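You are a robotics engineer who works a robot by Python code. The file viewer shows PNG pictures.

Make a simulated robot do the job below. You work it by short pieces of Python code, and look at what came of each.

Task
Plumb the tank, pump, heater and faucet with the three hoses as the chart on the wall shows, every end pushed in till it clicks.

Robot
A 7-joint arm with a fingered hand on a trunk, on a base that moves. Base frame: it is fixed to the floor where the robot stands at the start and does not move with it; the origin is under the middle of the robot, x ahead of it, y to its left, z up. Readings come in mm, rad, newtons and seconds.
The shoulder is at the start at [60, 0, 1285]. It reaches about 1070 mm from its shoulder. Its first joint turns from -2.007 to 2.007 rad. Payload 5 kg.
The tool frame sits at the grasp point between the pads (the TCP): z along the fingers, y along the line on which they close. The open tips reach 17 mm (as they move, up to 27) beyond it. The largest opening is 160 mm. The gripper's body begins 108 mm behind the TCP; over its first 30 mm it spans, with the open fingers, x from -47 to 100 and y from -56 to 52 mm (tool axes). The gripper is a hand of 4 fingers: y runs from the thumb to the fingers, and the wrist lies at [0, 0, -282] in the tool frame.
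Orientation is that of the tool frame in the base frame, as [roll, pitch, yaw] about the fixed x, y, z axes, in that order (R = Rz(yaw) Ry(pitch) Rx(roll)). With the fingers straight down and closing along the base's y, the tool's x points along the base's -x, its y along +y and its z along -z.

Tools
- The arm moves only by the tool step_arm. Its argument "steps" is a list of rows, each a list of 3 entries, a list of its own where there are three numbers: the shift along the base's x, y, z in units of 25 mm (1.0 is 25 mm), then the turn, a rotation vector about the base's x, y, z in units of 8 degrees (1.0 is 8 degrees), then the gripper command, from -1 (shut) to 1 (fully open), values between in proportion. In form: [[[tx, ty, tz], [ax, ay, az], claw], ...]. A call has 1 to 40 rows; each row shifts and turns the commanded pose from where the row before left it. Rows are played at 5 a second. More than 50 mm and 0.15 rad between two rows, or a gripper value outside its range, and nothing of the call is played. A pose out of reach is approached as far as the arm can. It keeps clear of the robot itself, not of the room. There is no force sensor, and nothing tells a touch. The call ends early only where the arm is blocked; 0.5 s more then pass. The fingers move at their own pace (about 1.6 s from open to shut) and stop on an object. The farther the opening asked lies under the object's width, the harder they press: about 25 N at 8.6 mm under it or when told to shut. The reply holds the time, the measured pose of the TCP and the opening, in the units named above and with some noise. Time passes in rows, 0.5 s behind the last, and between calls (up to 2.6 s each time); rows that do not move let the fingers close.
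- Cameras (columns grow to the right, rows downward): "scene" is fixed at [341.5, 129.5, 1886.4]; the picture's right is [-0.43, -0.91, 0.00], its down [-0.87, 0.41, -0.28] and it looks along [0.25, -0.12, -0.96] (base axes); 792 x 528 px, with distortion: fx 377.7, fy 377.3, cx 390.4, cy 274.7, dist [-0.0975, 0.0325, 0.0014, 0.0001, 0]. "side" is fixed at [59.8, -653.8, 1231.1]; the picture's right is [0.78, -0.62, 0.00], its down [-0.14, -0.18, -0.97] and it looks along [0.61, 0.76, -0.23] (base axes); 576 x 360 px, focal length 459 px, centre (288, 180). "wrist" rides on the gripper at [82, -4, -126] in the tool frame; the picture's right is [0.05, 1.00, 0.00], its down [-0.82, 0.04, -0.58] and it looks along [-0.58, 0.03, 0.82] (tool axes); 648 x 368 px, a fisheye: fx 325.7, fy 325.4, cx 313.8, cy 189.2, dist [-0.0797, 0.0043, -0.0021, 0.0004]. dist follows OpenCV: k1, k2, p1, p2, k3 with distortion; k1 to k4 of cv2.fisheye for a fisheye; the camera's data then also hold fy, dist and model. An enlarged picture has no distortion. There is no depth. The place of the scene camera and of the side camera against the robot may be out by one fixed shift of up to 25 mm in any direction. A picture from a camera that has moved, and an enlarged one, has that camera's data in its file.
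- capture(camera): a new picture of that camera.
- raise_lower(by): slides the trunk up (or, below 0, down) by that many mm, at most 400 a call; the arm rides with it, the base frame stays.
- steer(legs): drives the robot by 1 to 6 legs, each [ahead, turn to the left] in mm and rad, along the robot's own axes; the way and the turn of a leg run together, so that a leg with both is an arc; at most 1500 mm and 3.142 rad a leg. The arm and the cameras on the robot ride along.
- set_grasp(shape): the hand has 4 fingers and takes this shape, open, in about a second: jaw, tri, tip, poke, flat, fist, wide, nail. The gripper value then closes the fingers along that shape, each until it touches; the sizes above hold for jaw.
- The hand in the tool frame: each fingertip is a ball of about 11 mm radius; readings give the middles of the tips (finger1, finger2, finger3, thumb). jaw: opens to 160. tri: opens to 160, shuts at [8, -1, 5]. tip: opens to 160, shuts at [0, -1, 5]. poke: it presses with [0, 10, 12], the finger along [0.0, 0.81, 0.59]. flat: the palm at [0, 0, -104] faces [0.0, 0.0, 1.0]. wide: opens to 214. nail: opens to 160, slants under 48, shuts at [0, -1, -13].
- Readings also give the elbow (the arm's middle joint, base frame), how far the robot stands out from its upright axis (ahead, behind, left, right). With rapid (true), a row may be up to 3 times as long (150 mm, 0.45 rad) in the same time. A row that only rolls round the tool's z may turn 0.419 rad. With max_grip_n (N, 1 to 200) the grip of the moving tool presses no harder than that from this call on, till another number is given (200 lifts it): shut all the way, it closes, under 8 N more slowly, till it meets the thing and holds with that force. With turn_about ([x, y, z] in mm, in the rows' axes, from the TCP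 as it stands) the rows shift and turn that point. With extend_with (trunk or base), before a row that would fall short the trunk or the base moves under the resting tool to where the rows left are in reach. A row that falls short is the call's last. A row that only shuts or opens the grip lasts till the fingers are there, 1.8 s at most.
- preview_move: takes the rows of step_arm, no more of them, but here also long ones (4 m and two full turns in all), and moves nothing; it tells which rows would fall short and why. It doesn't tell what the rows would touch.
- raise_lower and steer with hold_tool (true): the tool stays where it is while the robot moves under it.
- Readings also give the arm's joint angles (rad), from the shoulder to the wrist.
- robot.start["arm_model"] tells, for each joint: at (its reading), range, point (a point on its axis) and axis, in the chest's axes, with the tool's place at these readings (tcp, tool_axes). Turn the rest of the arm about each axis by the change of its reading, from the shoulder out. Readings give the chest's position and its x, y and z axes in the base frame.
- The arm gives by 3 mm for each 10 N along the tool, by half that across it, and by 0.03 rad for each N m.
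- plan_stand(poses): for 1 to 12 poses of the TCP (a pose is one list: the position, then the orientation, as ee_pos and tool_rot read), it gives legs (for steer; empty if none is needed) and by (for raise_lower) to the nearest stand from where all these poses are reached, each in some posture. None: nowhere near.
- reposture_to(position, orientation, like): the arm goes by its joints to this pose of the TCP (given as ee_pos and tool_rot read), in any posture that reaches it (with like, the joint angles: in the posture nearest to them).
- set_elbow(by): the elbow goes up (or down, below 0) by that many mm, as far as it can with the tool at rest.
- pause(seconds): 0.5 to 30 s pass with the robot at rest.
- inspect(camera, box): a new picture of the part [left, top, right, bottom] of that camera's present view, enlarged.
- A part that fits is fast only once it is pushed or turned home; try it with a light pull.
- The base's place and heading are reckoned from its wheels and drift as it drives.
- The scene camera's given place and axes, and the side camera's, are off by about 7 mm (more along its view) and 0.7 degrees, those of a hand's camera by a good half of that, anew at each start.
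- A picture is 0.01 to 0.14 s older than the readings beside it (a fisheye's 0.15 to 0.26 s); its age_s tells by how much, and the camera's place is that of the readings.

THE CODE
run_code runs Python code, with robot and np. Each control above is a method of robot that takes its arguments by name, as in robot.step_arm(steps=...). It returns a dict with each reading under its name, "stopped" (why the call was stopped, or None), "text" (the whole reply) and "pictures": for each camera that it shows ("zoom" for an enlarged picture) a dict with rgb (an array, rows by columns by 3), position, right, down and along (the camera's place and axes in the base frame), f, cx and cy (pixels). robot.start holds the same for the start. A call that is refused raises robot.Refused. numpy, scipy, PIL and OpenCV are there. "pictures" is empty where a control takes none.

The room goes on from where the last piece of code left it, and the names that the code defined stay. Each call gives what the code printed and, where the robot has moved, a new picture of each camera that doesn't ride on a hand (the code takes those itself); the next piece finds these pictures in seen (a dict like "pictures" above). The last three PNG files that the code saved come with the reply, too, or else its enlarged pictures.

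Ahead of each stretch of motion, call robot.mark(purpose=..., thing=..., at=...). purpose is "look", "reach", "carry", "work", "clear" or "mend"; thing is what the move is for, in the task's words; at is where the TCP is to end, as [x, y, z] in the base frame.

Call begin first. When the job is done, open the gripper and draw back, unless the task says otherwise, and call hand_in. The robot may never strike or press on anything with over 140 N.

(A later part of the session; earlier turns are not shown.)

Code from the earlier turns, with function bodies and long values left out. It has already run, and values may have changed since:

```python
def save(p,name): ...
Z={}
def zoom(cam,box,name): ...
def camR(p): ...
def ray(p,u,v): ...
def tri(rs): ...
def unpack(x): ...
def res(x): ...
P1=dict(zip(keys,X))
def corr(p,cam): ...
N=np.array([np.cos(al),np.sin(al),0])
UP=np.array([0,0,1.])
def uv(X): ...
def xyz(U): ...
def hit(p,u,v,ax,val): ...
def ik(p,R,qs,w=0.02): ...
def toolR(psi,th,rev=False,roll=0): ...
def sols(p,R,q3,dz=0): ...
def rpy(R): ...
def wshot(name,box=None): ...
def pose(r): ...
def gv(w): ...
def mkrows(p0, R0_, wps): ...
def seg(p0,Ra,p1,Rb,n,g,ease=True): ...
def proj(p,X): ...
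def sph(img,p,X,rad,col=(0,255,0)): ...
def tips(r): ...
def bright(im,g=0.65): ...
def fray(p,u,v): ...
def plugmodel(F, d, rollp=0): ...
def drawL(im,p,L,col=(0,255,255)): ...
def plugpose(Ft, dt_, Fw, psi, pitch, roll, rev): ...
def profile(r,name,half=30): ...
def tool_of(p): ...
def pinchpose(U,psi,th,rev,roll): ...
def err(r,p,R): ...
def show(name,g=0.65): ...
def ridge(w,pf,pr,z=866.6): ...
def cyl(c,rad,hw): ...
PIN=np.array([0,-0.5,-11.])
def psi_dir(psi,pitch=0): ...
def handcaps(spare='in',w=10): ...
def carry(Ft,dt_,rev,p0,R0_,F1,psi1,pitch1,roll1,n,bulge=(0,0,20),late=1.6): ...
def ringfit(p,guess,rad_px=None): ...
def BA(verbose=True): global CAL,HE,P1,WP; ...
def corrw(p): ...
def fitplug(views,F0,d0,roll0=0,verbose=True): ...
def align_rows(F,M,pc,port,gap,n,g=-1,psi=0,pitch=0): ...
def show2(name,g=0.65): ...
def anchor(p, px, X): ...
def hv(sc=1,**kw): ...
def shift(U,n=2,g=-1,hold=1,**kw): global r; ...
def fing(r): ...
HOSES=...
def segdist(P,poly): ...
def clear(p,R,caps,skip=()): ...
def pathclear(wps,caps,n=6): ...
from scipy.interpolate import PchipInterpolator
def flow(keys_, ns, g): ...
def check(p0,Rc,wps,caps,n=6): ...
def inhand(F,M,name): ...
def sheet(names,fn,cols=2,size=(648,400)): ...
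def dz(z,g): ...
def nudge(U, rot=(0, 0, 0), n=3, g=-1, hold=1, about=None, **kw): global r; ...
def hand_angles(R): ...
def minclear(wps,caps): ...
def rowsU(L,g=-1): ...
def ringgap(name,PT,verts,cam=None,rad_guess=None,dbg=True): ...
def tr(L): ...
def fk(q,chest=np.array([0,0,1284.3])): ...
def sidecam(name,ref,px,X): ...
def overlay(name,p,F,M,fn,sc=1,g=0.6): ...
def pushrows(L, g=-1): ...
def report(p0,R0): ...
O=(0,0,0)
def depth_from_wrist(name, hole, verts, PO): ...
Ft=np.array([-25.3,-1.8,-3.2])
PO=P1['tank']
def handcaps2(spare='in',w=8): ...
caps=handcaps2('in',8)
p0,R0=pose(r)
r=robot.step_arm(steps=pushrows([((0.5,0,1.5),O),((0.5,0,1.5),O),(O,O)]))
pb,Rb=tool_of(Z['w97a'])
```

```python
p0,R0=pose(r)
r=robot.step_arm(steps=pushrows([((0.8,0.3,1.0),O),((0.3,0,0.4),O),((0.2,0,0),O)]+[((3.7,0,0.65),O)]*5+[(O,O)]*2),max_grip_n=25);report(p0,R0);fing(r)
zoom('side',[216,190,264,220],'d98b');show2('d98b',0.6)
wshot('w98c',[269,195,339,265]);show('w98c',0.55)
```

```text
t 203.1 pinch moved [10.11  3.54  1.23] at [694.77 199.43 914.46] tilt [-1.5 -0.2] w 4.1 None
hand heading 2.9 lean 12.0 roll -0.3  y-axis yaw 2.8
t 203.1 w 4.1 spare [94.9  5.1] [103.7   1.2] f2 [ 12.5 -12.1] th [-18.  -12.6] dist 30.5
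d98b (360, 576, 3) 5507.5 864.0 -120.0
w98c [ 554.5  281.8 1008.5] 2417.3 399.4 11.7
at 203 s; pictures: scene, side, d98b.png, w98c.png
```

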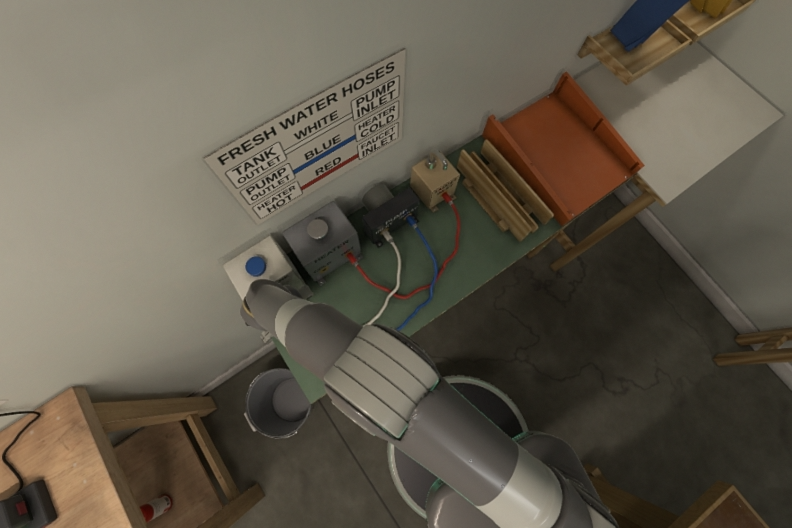

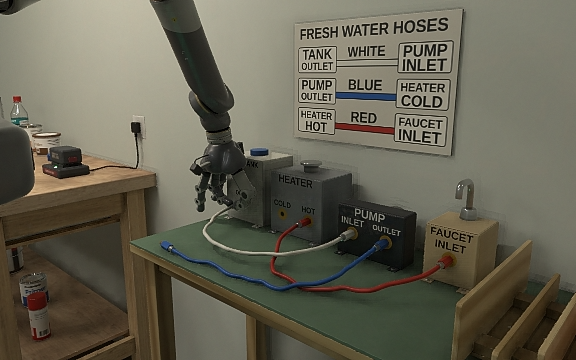

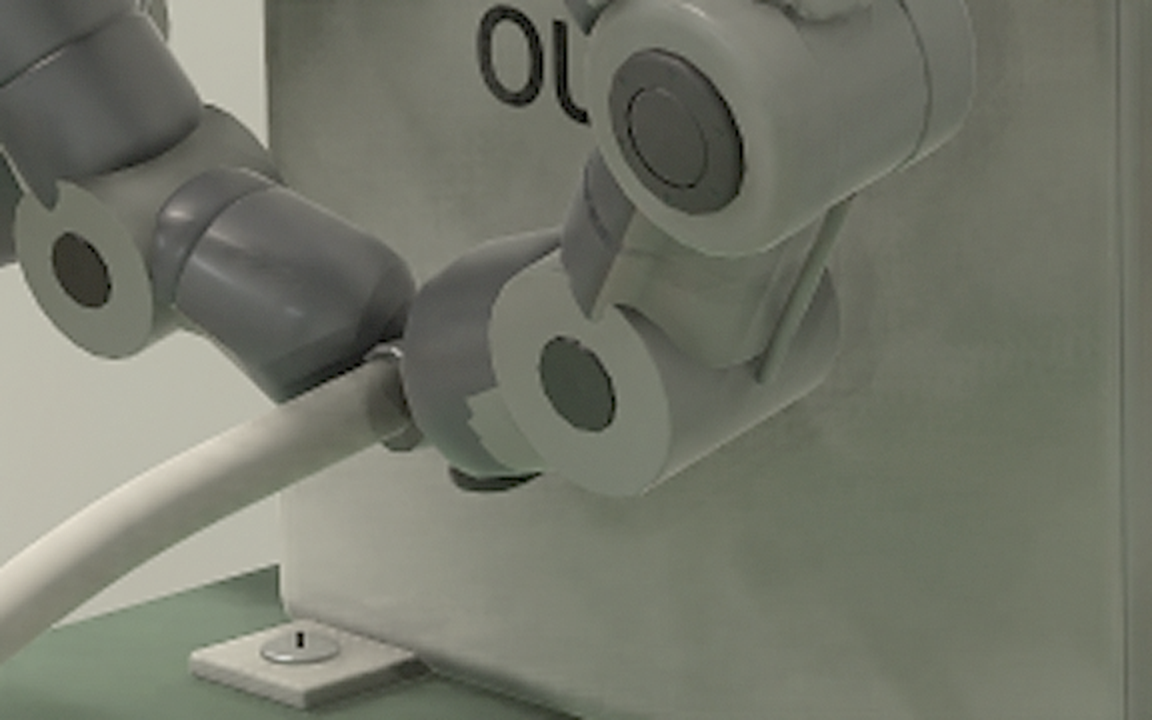

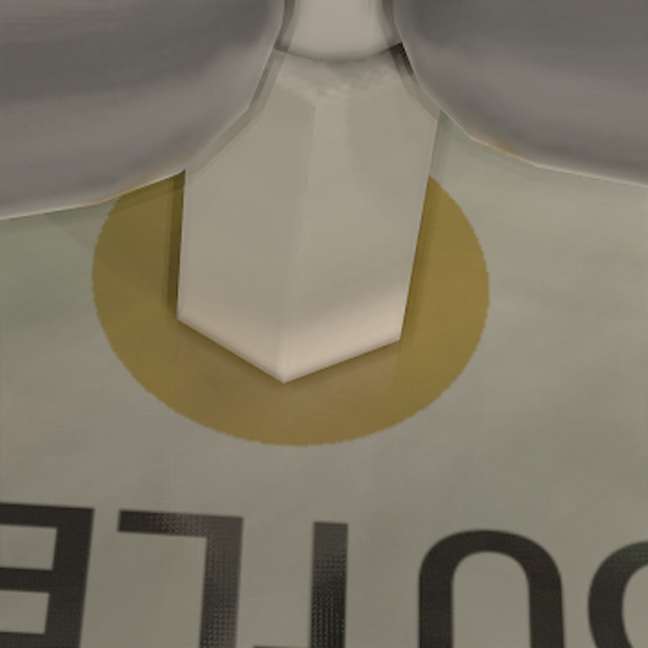

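```python
ringgap('w98c',PO,[(177,318),(284,383),(400,341)])
nudge([-14.5,0,-3.5],n=4,hold=2)
wshot('w99c',[269,195,339,265]);show('w99c',0.55);fing(r)
zoom('side',[150,200,420,320],'d99');show2('d99')
zoom('side',[148,232,196,262],'dbL');show2('dbL')
```

```text
w98c ring n 68 centre off [ 0.   -1.67 -1.19] r 14.33 rms 0.02
-1.0:[8.8 8.6 9.2]; -0.5:[9.  8.9 9.3]; 0.0:[9.1 9.3 9.4]; 0.5:[9.3 9.6 9.6]; 1.0:[ 9.5 10.   9.7]; 1.5:[ 9.6 10.3  9.9]; 2.0:[ 9.8 10.6 10.1]; 2.5:[10.  11.  10.3]
t 204.4 pinch moved [-0.5  -0.29 -0.14] at [694.27 199.14 914.33] tilt [0.5 0.1] width 3.9 None
w99c [ 553.8  280.3 1006.9] 2417.3 399.4 11.7
t 204.4 w 3.9 spare [94.9  5.1] [103.7   1.2] f2 [ 11.7 -11.3] th [-17.  -13.2] dist 28.7
d99 (360, 576, 3) 979.1 294.4 9.3
dbL (360, 576, 3) 5507.5 1680.0 -624.0
at 204 s; pictures: scene, side, w99c.png, d99.png, dbL.png
```

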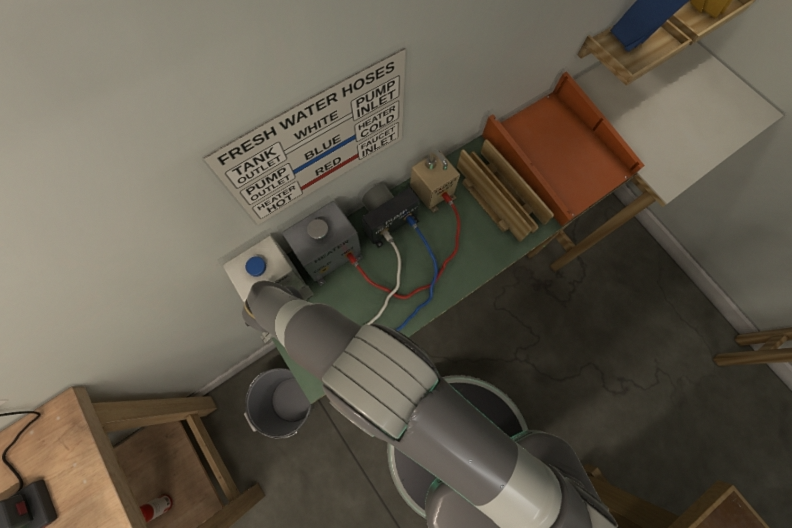

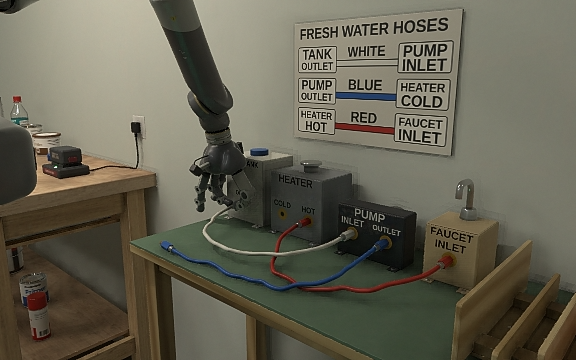

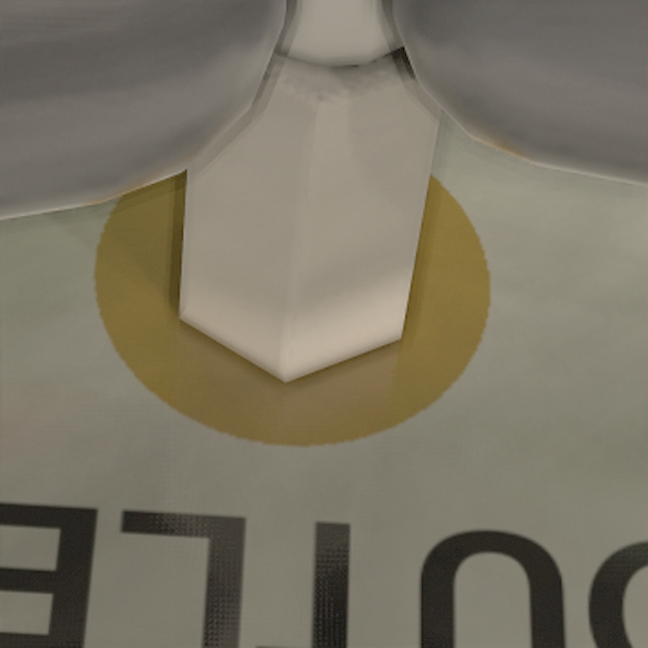

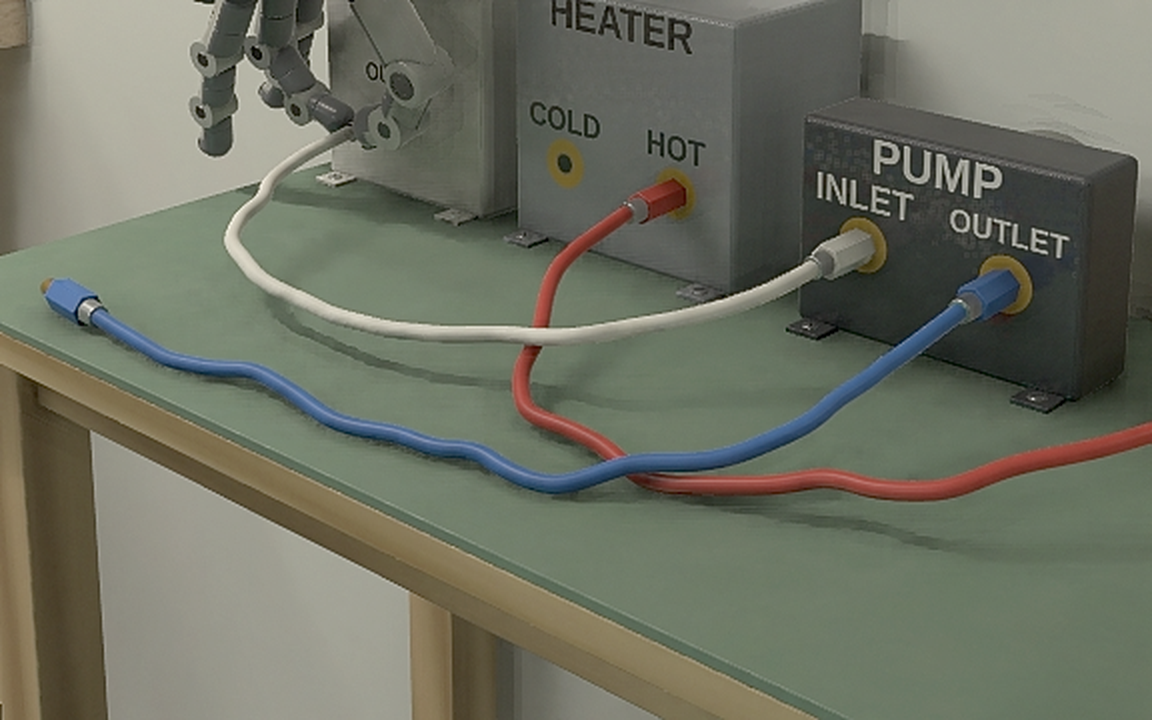

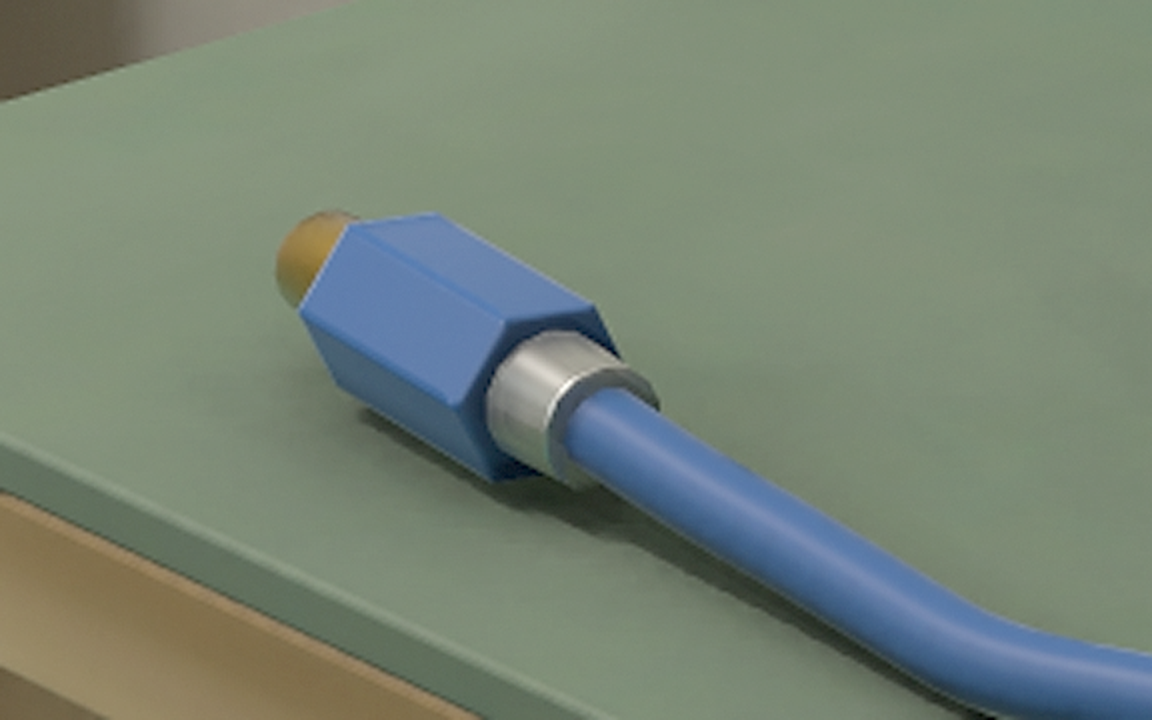

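```python
d=corr(Z['dbL'],'side');a_,b_=ridge(d,(393/2,219/2),(550/2,312/2),z=865)
dd=(a_-b_);dd/=np.linalg.norm(dd);psi=np.degrees(np.arctan2(dd[1],dd[0]));U=(a_+b_)/2-10*dd;print(U,psi)
d=corr(Z['d99'],'side')
HOSES['white']=np.vstack([[[733,200,907],[693,200,906]],[hit(d,x/2,y/2,2,z) for x,y,z in[(270,180,899),(233,240,888),(270,285,882),(340,318,880),(430,333,880),(540,337,882),(660,320,888),(760,292,898)]],[[693,-138,906],[733,-138,907]]]);print(np.round(HOSES['white']))
HB=HOSES.pop('blue')
p0,R0=pose(r)
k1=(p0+xyz((-22,0,28)),R0)
k2=pinchpose((560,195,945),45,6,False,0)
k3=pinchpose((U[0],U[1],899),psi,0,False,0)
wps=flow([(p0,R0),k1,k2,k3],[3,7,8],gv(29))
rows=check(p0,R0,wps,handcaps2('out',29),7)
pv=robot.preview_move(steps=rows)['text'];print(pv)
if minclear(wps,handcaps2('out',29))>5 and pv.startswith('every'):
    robot.mark(purpose='clear',thing='white hose plug in tank outlet',at=k1[0].tolist())
    r=robot.step_arm(steps=[[[0,0,0],[0,0,0],gv(29)]]+rows[:2],max_grip_n=10);fing(r)
    robot.mark(purpose='reach',thing='blue hose, left plug',at=pinchpose((U[0],U[1],870),psi,0,False,0)[0].tolist())
    r=robot.step_arm(steps=rows[2:]+[[[0,0,0],[0,0,0],gv(29)]]*2);err(r,*k3);fing(r);print(r['joint angles'])
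    zoom('side',[140,190,290,284],'d100');show2('d100')
    wshot('w100');show2('w100')
    wshot('w100a',[234,124,394,244]);show('w100a')
```

```text
front [490.16 192.61] rear [486.47 161.59] len 31.2 psi 83.2
[487.14 167.17 874.24] 83.22288093601142
[[ 733.  200.  907.]
 [ 693.  200.  906.]
 [ 620.  183.  899.]
 [ 564.  143.  888.]
 [ 545.   89.  882.]
 [ 543.   33.  880.]
 [ 559.  -13.  880.]
 [ 587.  -59.  882.]
 [ 629.  -97.  888.]
 [ 668. -125.  898.]
 [ 693. -138.  906.]
 [ 733. -138.  907.]]
thumb/white 13.7 @17; f2/white 15.9 @0; spare-30/tank 21.9 @0; fin/tank 24.0 @0; palm/tank 24.2 @0; thumb/tank 28.2 @0; thumb/table 29.7 @17
18 rows, max turn 0.106, max shift 19.0
every row is in reach
fingertips at the last pose, as now bent (base frame): [[358.0, 207.0, 883.0], [439.0, 240.0, 899.0], [347.0, 266.0, 887.0], [468.0, 241.0, 901.0]]
t 206.5 w 28.5 spare [123. -12.] [123.7 -13.9] f2 [ 24.5 -11.5] th [-27.2 -13.6] dist 51.7
err [-3.35 -2.24  1.2 ] [-3.91  1.05  6.47] chest tilt [0.  0.4] width 28.6
t 210.3 w 28.6 spare [123. -12.] [123.7 -13.9] f2 [ 24.5 -11.5] th [-27.2 -13.6] dist 51.7
[-0.225, 0.824, 0.367, 2.049, -0.864, 0.468, -2.122]
d100 (360, 576, 3) 1757.7 567.6 -38.3
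w100 [ 459.9  157.4 1013.5] 325.7 313.8 189.2
w100a [ 459.9  157.4 1013.5] 1264.5 323.0 345.6
at 210 s; pictures: scene, side, d100.png, w100.png, w100a.png
```

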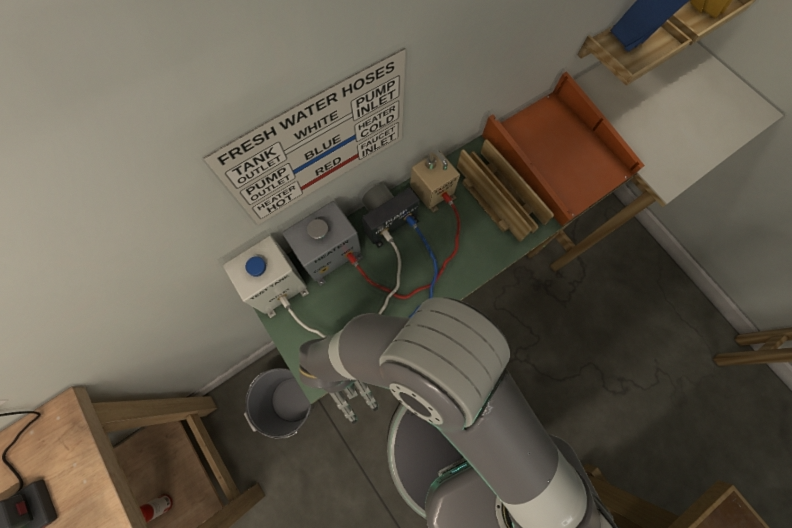

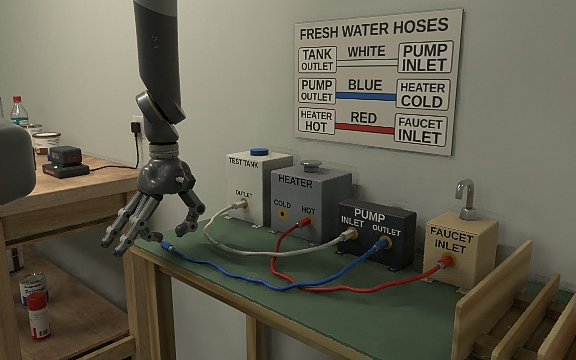

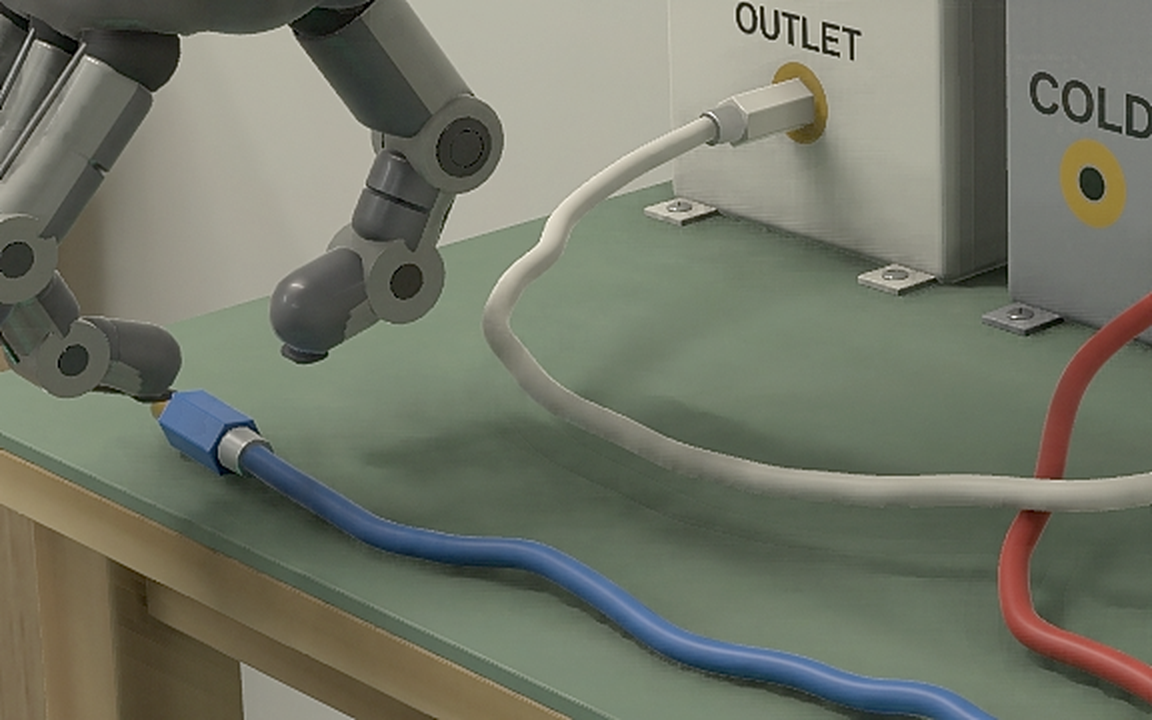

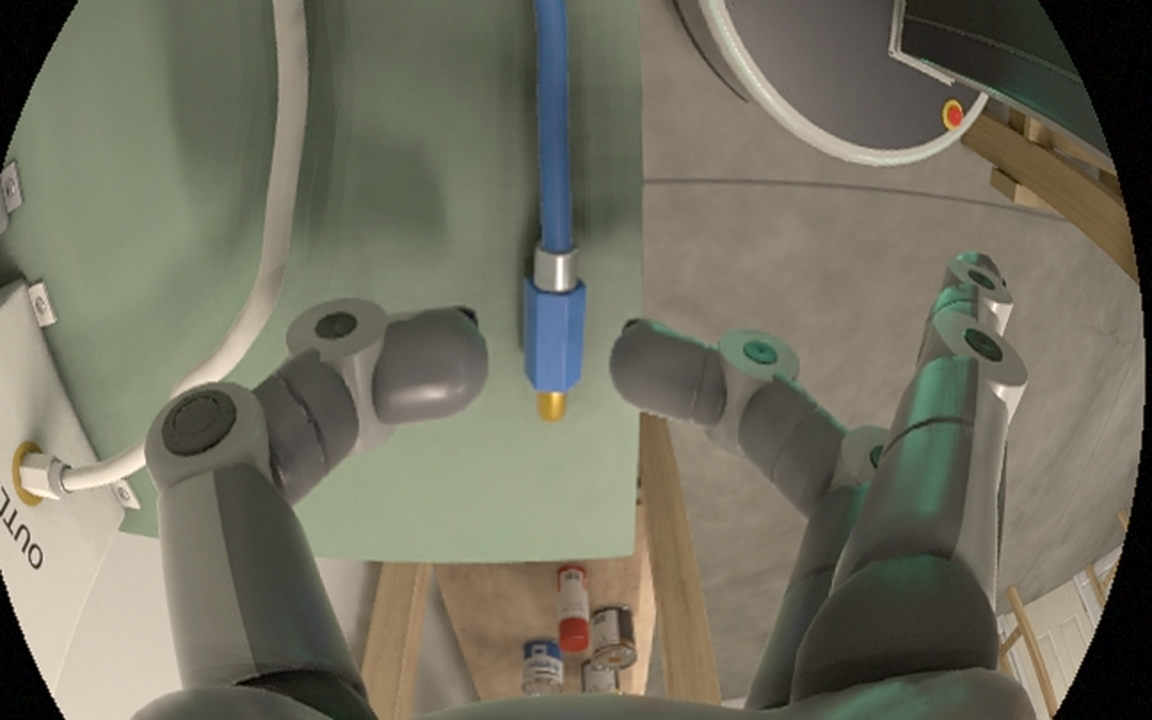

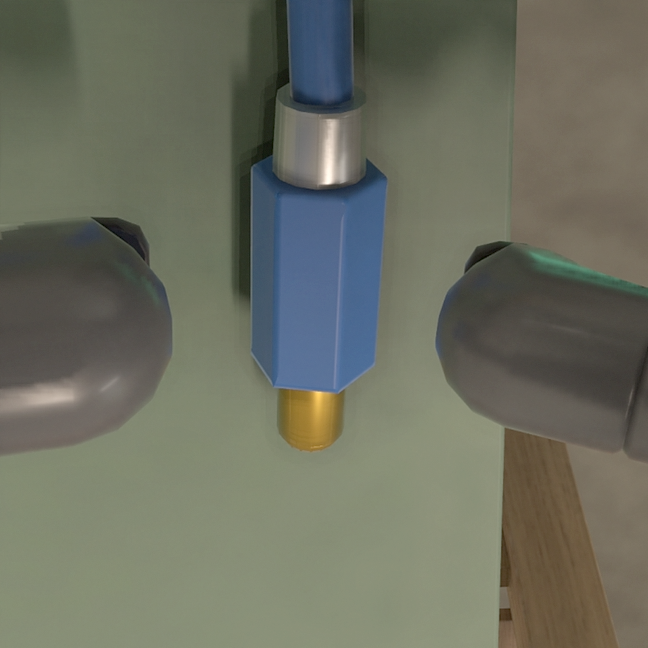

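```python
w=corrw(Z['w100a']);d=corr(Z['dbL'],'side')
Lw=hv(fTR=(274,387),fTL=(337,391),fR=(251,353),fL=(375,364),rTR=(278,192),rTL=(346,195),rL=(387,178),rR=(251,165))
Ld=hv(sc=2,fTL=(349,225),fTR=(437,213),fL=(299,313),rTL=(505,320),rTR=(595,305),rL=(455,404),rBL=(493,481))
bF,bM=fitplug([(w,Lw),(d,Ld)],xyz((490,192,866)),psi_dir(83))
wf=corrw(Z['w100']);ds_=corr(Z['d100'],'side')
side_pts=np.array([(705,127),(650,158),(600,187),(563,220),(548,255),(512,283),(496,322),(515,362),(555,400),(620,432),(690,460),(780,480),(880,488)])/2
from scipy.interpolate import interp1d
tt=np.linspace(0,len(side_pts)-1,400);SP=interp1d(np.arange(len(side_pts)),side_pts,axis=0)(tt)
WP_=[]
for px in[(100,474),(135,457),(215,367),(250,325),(270,280),(283,200),(292,100),(290,10)]:
    o,dv=fray(wf,px[0]/1152*648,px[1]/720*368);best=None
    for t in np.arange(100,330,0.5):
        X=o+dv/np.linalg.norm(dv)*t;e=np.linalg.norm(SP-proj(ds_,X),axis=1).min()
        if 865<X[2]<915 and(best is None or e<best[0]):best=(e,uv(X))
    print(px,np.round(best[0],1),np.round(best[1]));WP_.append(best[1])
```

```text
F [485.31 188.14 869.04] tip [486.54 202.09 869.26] psi 84.9 pitch 0.9 roll 7.2 res [-0.8 -0.3 -0.3 -0.  -0.9 -0.6 -0.2 -0.4 -1.1 -0.4 -0.4  0.  -0.2 -1.1 -1.  -0.9 -1.1 -0.4 -0.7 -0.5 -1.3 -0.1 -0.7 -0.6 -0.4 -0.5 -0.9  0.2 -0.6
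  0.4]
(100, 474) 0.2 [667. 196. 904.]
(135, 457) 0.3 [639. 190. 901.]
(215, 367) 0.3 [588. 164. 891.]
(250, 325) 0.2 [573. 155. 884.]
(270, 280) 4.0 [559. 141. 888.]
(283, 200) 2.1 [543. 118. 898.]
(292, 100) 0.1 [530.  95. 912.]
(290, 10) 0.4 [542.  76. 882.]
at 210 s; pictures: none, as the robot has not moved
```

```python
HOSES['white']=np.array([[733,200,907],[693,200,906],[667,196,904],[639,190,901],[610,178,896],[588,164,891],[573,155,885],[561,140,884],[551,118,883],[544,90,882],[542,33,880],[559,-13,880],[587,-59,882],[629,-97,888],[668,-125,898],[693,-138,906],[733,-138,907]],float)
a_,b_=ridge(w,(305.5,389),(312,194),z=865)
dd=(a_-b_);dd/=np.linalg.norm(dd);psi=np.degrees(np.arctan2(dd[1],dd[0]));U=(a_+b_)/2-10*dd;print(U)
for dp,ro in[(0,0),(3,0),(0,-3),(3,-2)]:
    print(dp,ro,end=': ');pathclear([pinchpose((U[0],U[1],870),psi+dp,0,False,ro)+(0,)],handcaps2('out',29),4)
p0,R0=pose(r)
k=pinchpose((U[0],U[1],871.8),psi+2,0,False,0)
wps=seg(p0,R0,*k,4,gv(29))+[(k[0],k[1],gv(29))]*2
rows=check(p0,R0,wps,handcaps2('out',29))
r=robot.step_arm(steps=rows);err(r,*k);fing(r);print([np.round(uv(t),1) for t in tips(r)])
zoom('side',[145,215,225,265],'d101');show2('d101')
wshot('w101a',[234,124,394,244]);show('w101a')
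```

```text
front [485.89 190.24] rear [483.   159.59] len 30.8 psi 84.6
[483.51 164.96 874.24]
0 0: thumb/table 0.7 @0; f2/table 2.2 @0; thumb/white 7.0 @0; spare-30/table 67.0 @0
3 0: thumb/table 0.7 @0; f2/table 2.2 @0; thumb/white 8.7 @0; spare-30/table 68.4 @0
0 -3: f2/table 0.9 @0; thumb/table 2.1 @0; thumb/white 9.1 @0; spare-30/table 65.4 @0
3 -2: f2/table 1.4 @0; thumb/table 1.6 @0; thumb/white 10.0 @0; spare-30/table 67.4 @0
thumb/table 2.5 @3; f2/table 4.0 @3; thumb/white 8.7 @3; spare-30/table 69.1 @3; spare+30/table 71.8 @3; palm/white 84.5 @3
6 rows, max turn 0.016, max shift 8.6
err [-0.92  0.1  -1.  ] [ 2.02  0.28 -5.72] chest tilt [0.1 0.2] width 29.1
t 211.6 w 29.1 spare [123. -12.] [123.7 -13.9] f2 [ 24.5 -11.5] th [-27.2 -13.6] dist 51.7
[array([357.4, 143.1, 871.8]), array([457.6, 166.7, 871.3]), array([360.6, 203.5, 873.8]), array([509.2, 162.8, 873.4])]
d101 (360, 576, 3) 3304.5 1029.6 -252.0
w101a [462.  156.8 983.6] 1264.5 323.0 345.6
at 212 s; pictures: scene, side, d101.png, w101a.png
```

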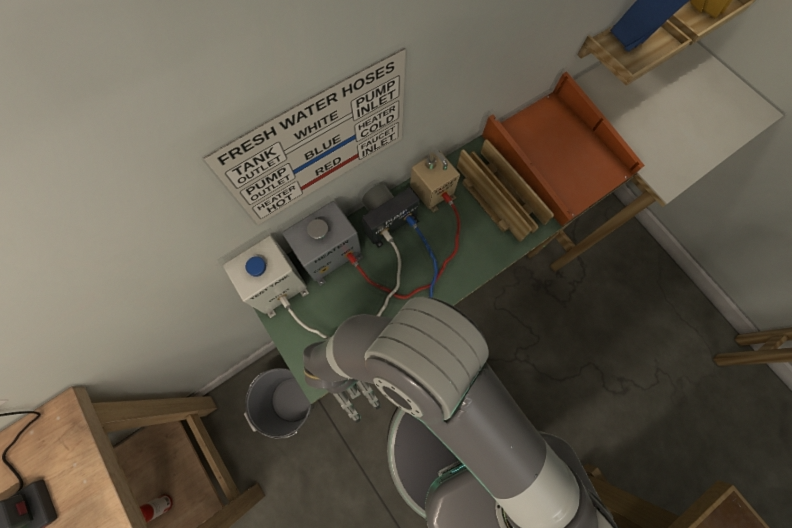

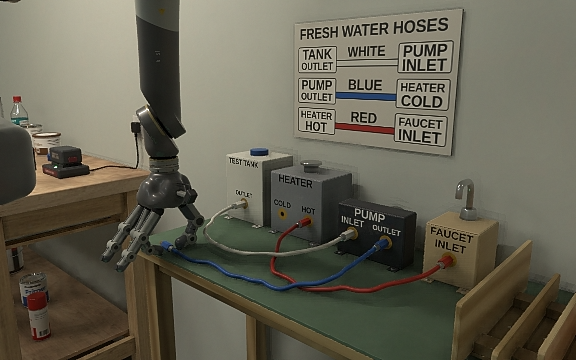

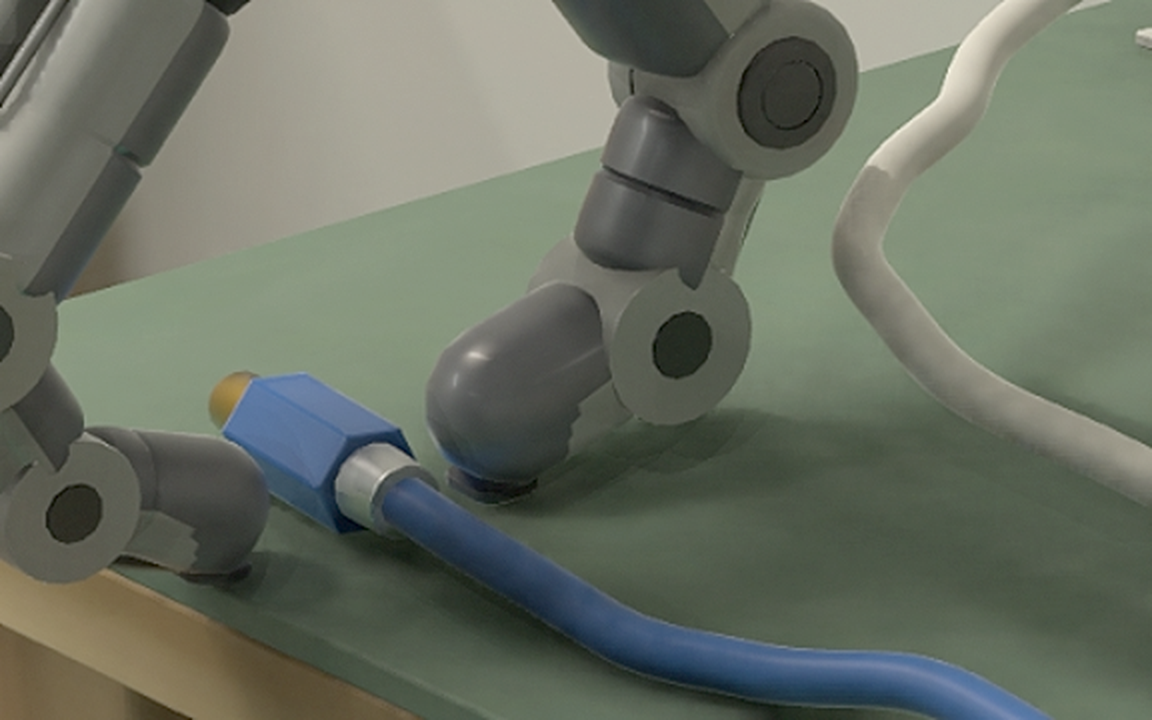

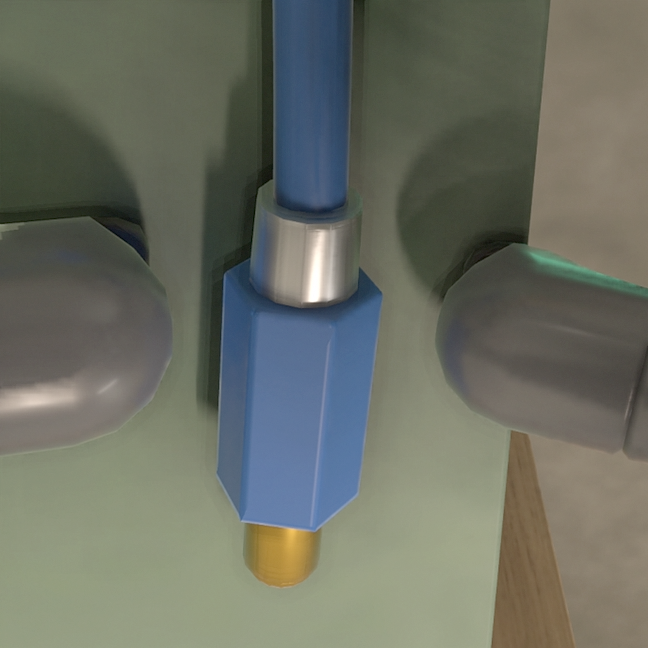

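```python
p0,R0=pose(r);h=-R0[:,0];adj=h*2.2;adj[2]=-0.6
robot.mark(purpose='carry',thing='blue hose, left plug',at=xyz((695,63,907)).tolist())
L=[[(adj/50).tolist(),[0,0,0],gv(29)]]*2+[dz(z,-1) for z in(0.2,0.2,0.3,0.4,2,3)]+[[((UP*z-h*b)/25).tolist(),[0,0,0],-1] for z,b in((5,0.5),(8,1),(8,1.5),(8,2),(8,2))]
r=robot.step_arm(steps=L,max_grip_n=10);fing(r);print(uv(r['ee_pos']))
zoom('side',[145,205,209,245],'d102');show2('d102')
wshot('w102a',[234,124,394,244]);show('w102a')
```

```text
t 215.6 w 11.6 spare [98.9  2.6] [93.8  4.3] f2 [ 14.1 -11.9] th [-20.4 -14.8] dist 34.5
[482.96 162.31 901.2 ]
d102 (360, 576, 3) 4130.6 1287.0 -225.0
w102a [ 463.9  154.8 1025.8] 1264.5 323.0 345.6
at 216 s; pictures: scene, side, d102.png, w102a.png
```

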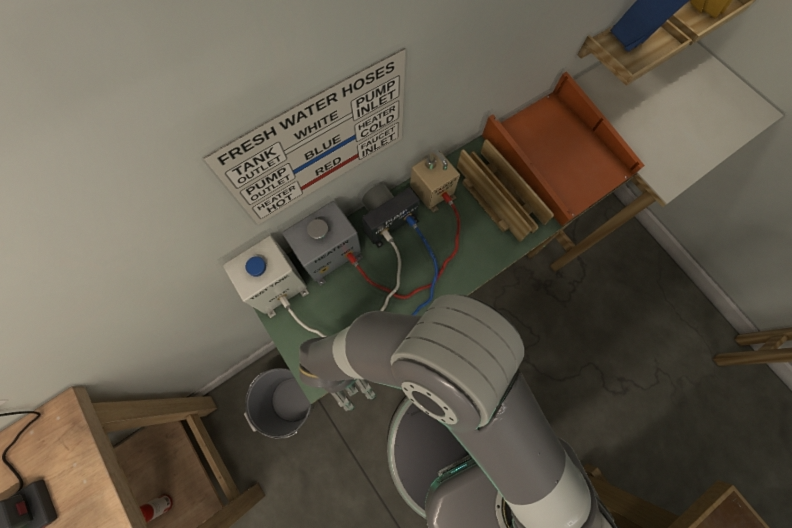

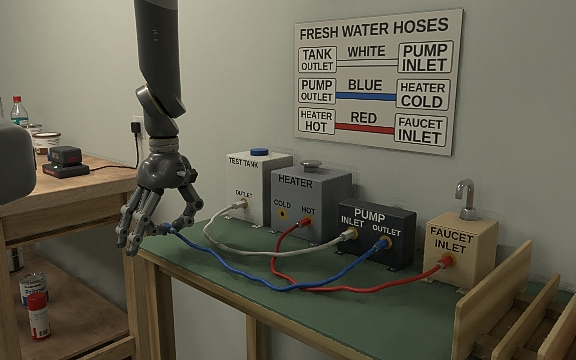

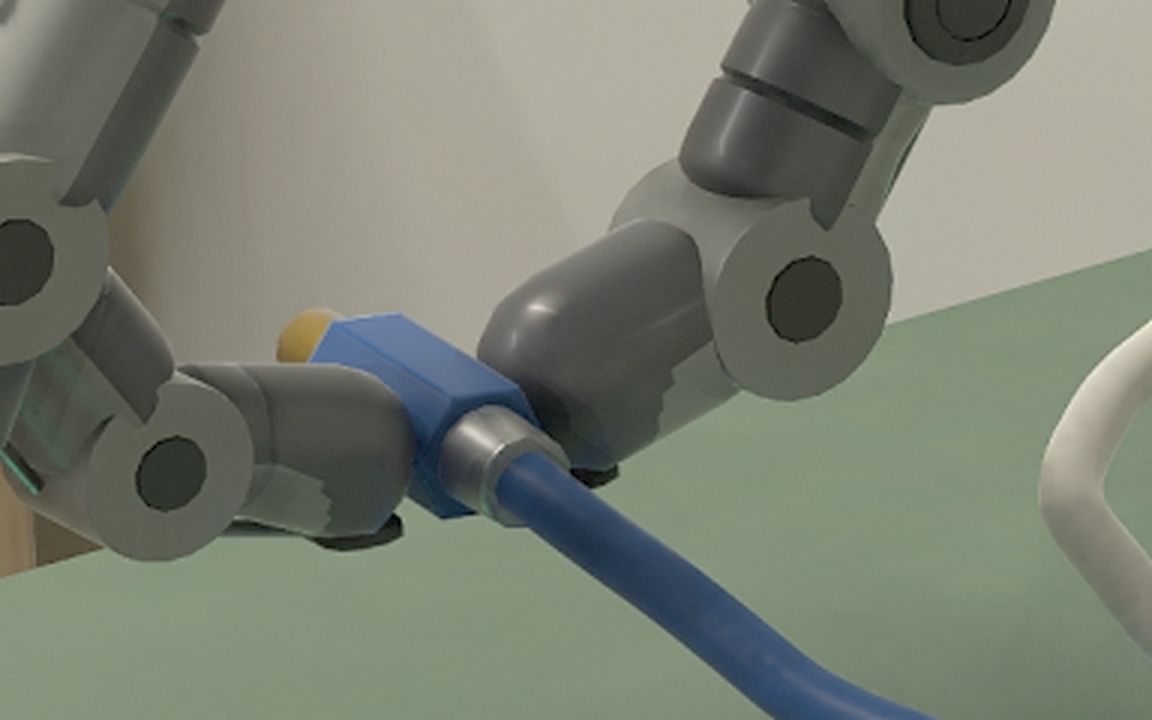

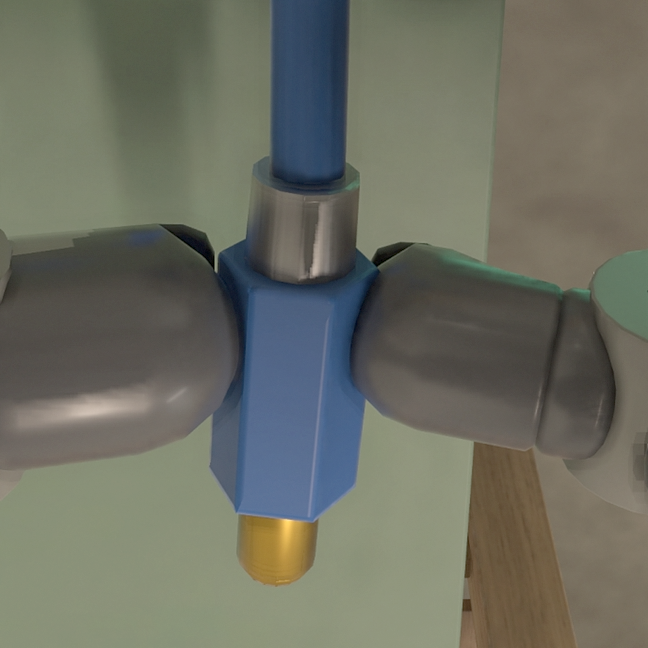

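```python
p0,R0=pose(r)
def dual(wn,dn,Lw,Ld,F0,d0,roll):
    w=corrw(Z[wn]);d=corr(Z[dn],'side');d['position']=d['position']+SHIFT
    return fitplug([(w,Lw),(d,Ld)],F0,d0,roll)
# shift of the side camera that makes the two views agree on the plug while it lay on the bench
w=corrw(Z['w101a']);Lw0=hv(fTR=(242,521),fTL=(315,530),fR=(217,478),fL=(358,493),rTR=(256,313),rTL=(332,321),rL=(382,295),rR=(223,272))
d=corr(Z['d101'],'side');Ld0=hv(sc=2,fTL=(254,377),fTR=(305,373),fL=(222,431),rTL=(348,434),rTR=(402,428),rL=(318,486),rBL=(341,533))
a_,b_=ridge(w,(278.5,525.5),(294,317),z=865);SHIFT=anchor(d,(279.5/2,375/2),xyz(a_))['position']-d['position']
F,M=dual('w101a','d101',Lw0,Ld0,xyz(a_),psi_dir(85),7);_=inhand(F,M,'w101a')
Lw=hv(fTR=(236,513),fTL=(311,520),fR=(210,466),fL=(356,482),rTR=(251,287),rTL=(331,293),rL=(378,268),rR=(218,251))
Ld=hv(sc=2,fTL=(334,321),fTR=(401,314),rTL=(453,397),rTR=(523,388),rBL=(444,518))
F,M=dual('w102a','d102',Lw,Ld,p0+R0@Ft,psi_dir(85),7);pc,Rc,Ftm,dtm=inhand(F,M,'w102a');hand_angles(Rc)
```

```text
front [486.   188.05] rear [483.36 157.9 ] len 30.3 psi 85.0
anchor shift [-1.47  0.   -2.1 ]
F [485.04 188.56 866.34] tip [486.25 202.5  866.54] psi 85.1 pitch 0.8 roll 7.9 res [-0.3  0.1  0.1  0.4 -0.2 -0.5  0.4  0.3 -0.7  0.1  0.3  0.4  0.4 -0.4 -0.1 -0.2 -0.3  0.1  0.3 -0.3 -0.2  0.2  0.1 -0.2  0.4 -0.4 -0.2  0.4  0.
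  0.5]
in tool [-25.33  -0.03  -7.2 ] [-1.   -0.02 -0.01] lean -0.8 skew -1.1 s 25.3 offset 4.2
F [487.24 183.5  909.73] tip [488.48 197.42 910.7 ] psi 84.9 pitch 4.0 roll 6.4 res [-0.2 -0.4  0.1 -0.1 -0.3 -0.2  0.1  0.1 -0.6 -0.   0.1  0.4  0.3 -0.1 -0.3 -0.3 -0.5 -0.2 -0.1 -0.4 -0.  -0.2  0.  -0.2 -0.1  0.7]
in tool [-22.58  -0.84  -8.38] [-1.   -0.02 -0.07] lean -3.9 skew -1.2 s 22.3 offset 4.2
hand heading 86.2 lean 0.1 roll -0.1  y-axis yaw 86.1
at 216 s; pictures: none, as the robot has not moved
```

```python
def carry2(Ft,dt_,p0,R0,keys,ns):
    F0=uv(p0+R0@Ft);d0=uv(R0@dt_);psi0=np.degrees(np.arctan2(d0[1],d0[0]));pitch0=np.degrees(np.arcsin(d0[2]))
    roll0=min(np.arange(-30,40,0.25),key=lambda ro:np.linalg.norm(plugpose(Ft,dt_,xyz(F0),psi0,pitch0,ro,False)[1]-R0))
    K=np.array([np.r_[F0,psi0,pitch0,roll0]]+[np.array(k,float) for k in keys]);ts=np.r_[0,np.cumsum(ns)];f=PchipInterpolator(ts,K)
    return [plugpose(Ft,dt_,xyz(f(i)[:3]),*f(i)[3:],False)+(-1,) for i in range(1,ts[-1]+1)]
PO=P1['cold'];port=uv(PO)
Ft=np.array([-23.5,-1.5,-6.0]);dt_=np.array([-1,-0.01,-0.05]);dt_/=np.linalg.norm(dt_)
HOSES['red']=np.array([[733,-17,907],[693,-17,906],[640,-22,897],[595,-40,885],[560,-80,870],[540,-130,863],[540,-190,862]],float)
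psi,pitch,roll=7.5,7,0
F1=port+np.array([-18,0,0])-14*uv(psi_dir(psi,pitch))
wps=carry2(Ft,dt_,p0,R0,[(535,165,950,68,10,0),(625,108,950,36,10,0),(678,72,924,14,8,0),tuple(F1)+(psi,pitch,roll)],[6,7,5,4])
rows=check(p0,R0,wps,caps,7)
pv=robot.preview_move(steps=rows)['text'];print(pv)
if minclear(wps,caps)>4 and pv.startswith('every'):
    r=robot.step_arm(steps=rows[:12],max_grip_n=18);fing(r)
    zoom('side',[180,165,340,265],'d103');show2('d103')
    wshot('w103a',[234,124,394,244]);show('w103a')
```

```text
spare+30/white 7.8 @17; spare-30/white 10.9 @16; palm/heater 14.5 @21; thumb/red 14.9 @21; fin/heater 16.4 @21; spare+30/table 23.1 @21; spare-30/heater 24.8 @21
22 rows, max turn 0.089, max shift 14.8
every row is in reach
fingertips at the last pose, as now bent (base frame): [[603.0, 251.0, 893.0], [656.0, 179.0, 910.0], [661.0, 264.0, 896.0], [665.0, 146.0, 914.0]]
t 218.6 w 9.8 spare [95.2  4.2] [94.8  3.9] f2 [ 14.1 -11.9] th [-19.1 -14.3] dist 33.2
d103 (360, 576, 3) 1652.3 388.8 54.0
w103a [ 511.8  117.9 1053.3] 1264.5 323.0 345.6
at 219 s; pictures: scene, side, d103.png, w103a.png
```

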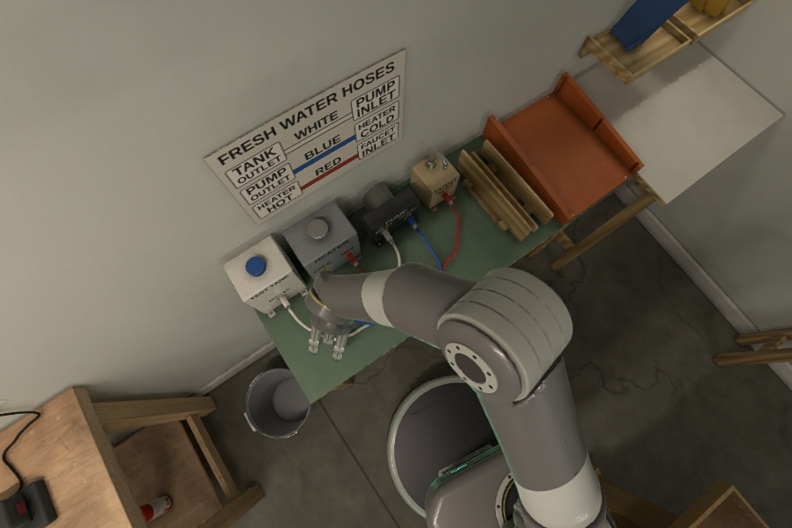

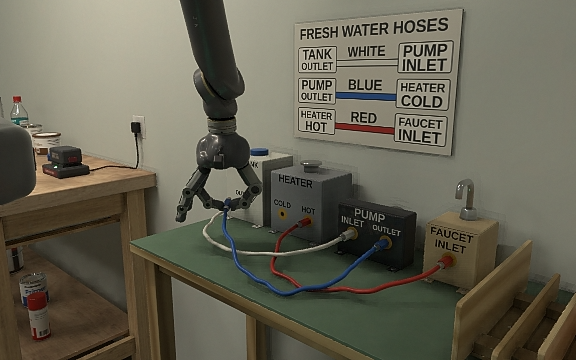

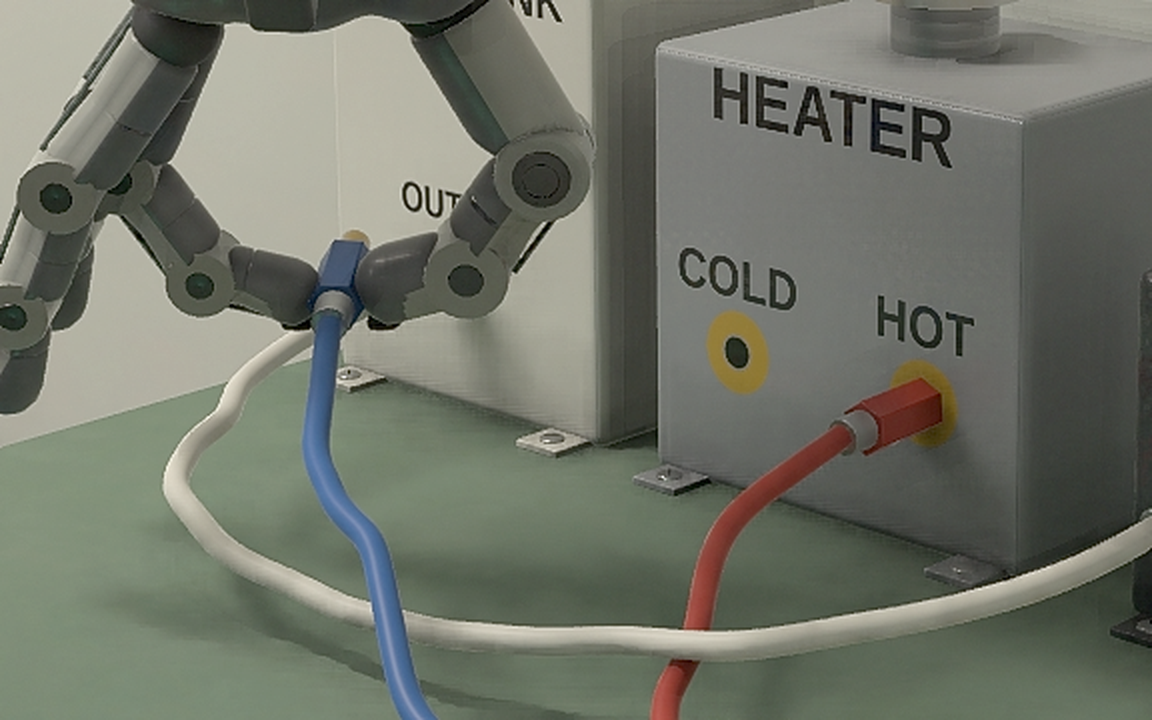

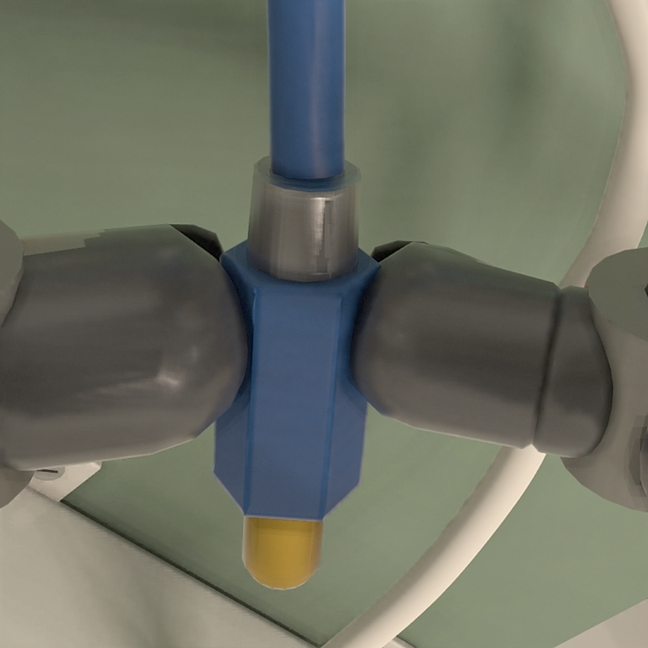

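```python
Ft=np.array([-23.,-0.8,-8.3]);dt_=np.array([-1,0.0,-0.085]);dt_/=np.linalg.norm(dt_)
p0,R0=pose(r)
for psi,pitch,depth,dzz in[(6.5,9,3,0),(6.5,11,3,0),(6.5,11,6.5,3),(8,11,3,0)]:
    dirn=uv(psi_dir(psi,pitch));Fw=port+np.array([depth,0,dzz])-14*dirn
    p,R=plugpose(Ft,dt_,xyz(Fw),psi,pitch,0,False);print(psi,pitch,depth,end=': ');pathclear([(p,R,-1)],caps,5)
psi,pitch,roll=7,10.5,1
F1=port+np.array([-18,0,0])-14*uv(psi_dir(psi,pitch))
wps=carry2(Ft,dt_,p0,R0,[(672,74,930,15,11,2),tuple(F1)+(psi,pitch,roll)],[6,5])
rows=check(p0,R0,wps,caps,7)
pv=robot.preview_move(steps=rows)['text'];print(pv)
if minclear(wps,caps)>3 and pv.startswith('every'):
    r=robot.step_arm(steps=rows+[[[0,0,0],[0,0,0],-1]]*3);err(r,*wps[-1][:2]);fing(r)
    zoom('side',[252,202,300,232],'d104b');show2('d104b',0.6)
    wshot('w104a',[244,150,384,290]);show('w104a')
```

```text
6.5 9 3: palm/heater -3.8 @0; spare-30/heater 2.0 @0; spare-30/tank 2.2 @0; fin/heater 12.1 @0; thumb/red 12.3 @0
6.5 11 3: palm/heater -1.5 @0; spare-30/tank 2.0 @0; spare-30/heater 5.3 @0; thumb/red 11.7 @0; fin/heater 12.3 @0
6.5 11 6.5: palm/heater -1.8 @0; spare-30/tank -1.5 @0; spare-30/heater 1.8 @0; thumb/heater 10.3 @0; thumb/red 13.1 @0
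8 11 3: palm/heater -2.1 @0; spare-30/tank 4.5 @0; spare-30/heater 6.3 @0; thumb/red 10.9 @0; fin/heater 12.3 @0
spare+30/white 9.9 @6; thumb/red 12.2 @10; spare-30/white 14.1 @5; fin/heater 14.4 @10; palm/heater 15.0 @10; spare+30/table 20.5 @10; spare-30/tank 24.2 @10
11 rows, max turn 0.098, max shift 13.3
every row is in reach
fingertips at the last pose, as now bent (base frame): [[607.0, 250.0, 890.0], [657.0, 179.0, 907.0], [664.0, 266.0, 896.0], [666.0, 148.0, 910.0]]
err [ 1.53  0.21 -0.05] [-2.06  3.24  2.17] chest tilt [0.2 0.2] width 9.8
t 222.3 w 9.8 spare [95.2  4.2] [94.8  3.9] f2 [ 14.1 -11.9] th [-19.1 -14.3] dist 33.2
d104b (360, 576, 3) 5507.5 432.0 -264.0
w104a [ 576.2  133.5 1011.2] 1417.8 322.9 177.8
at 222 s; pictures: scene, side, d104b.png, w104a.png
```

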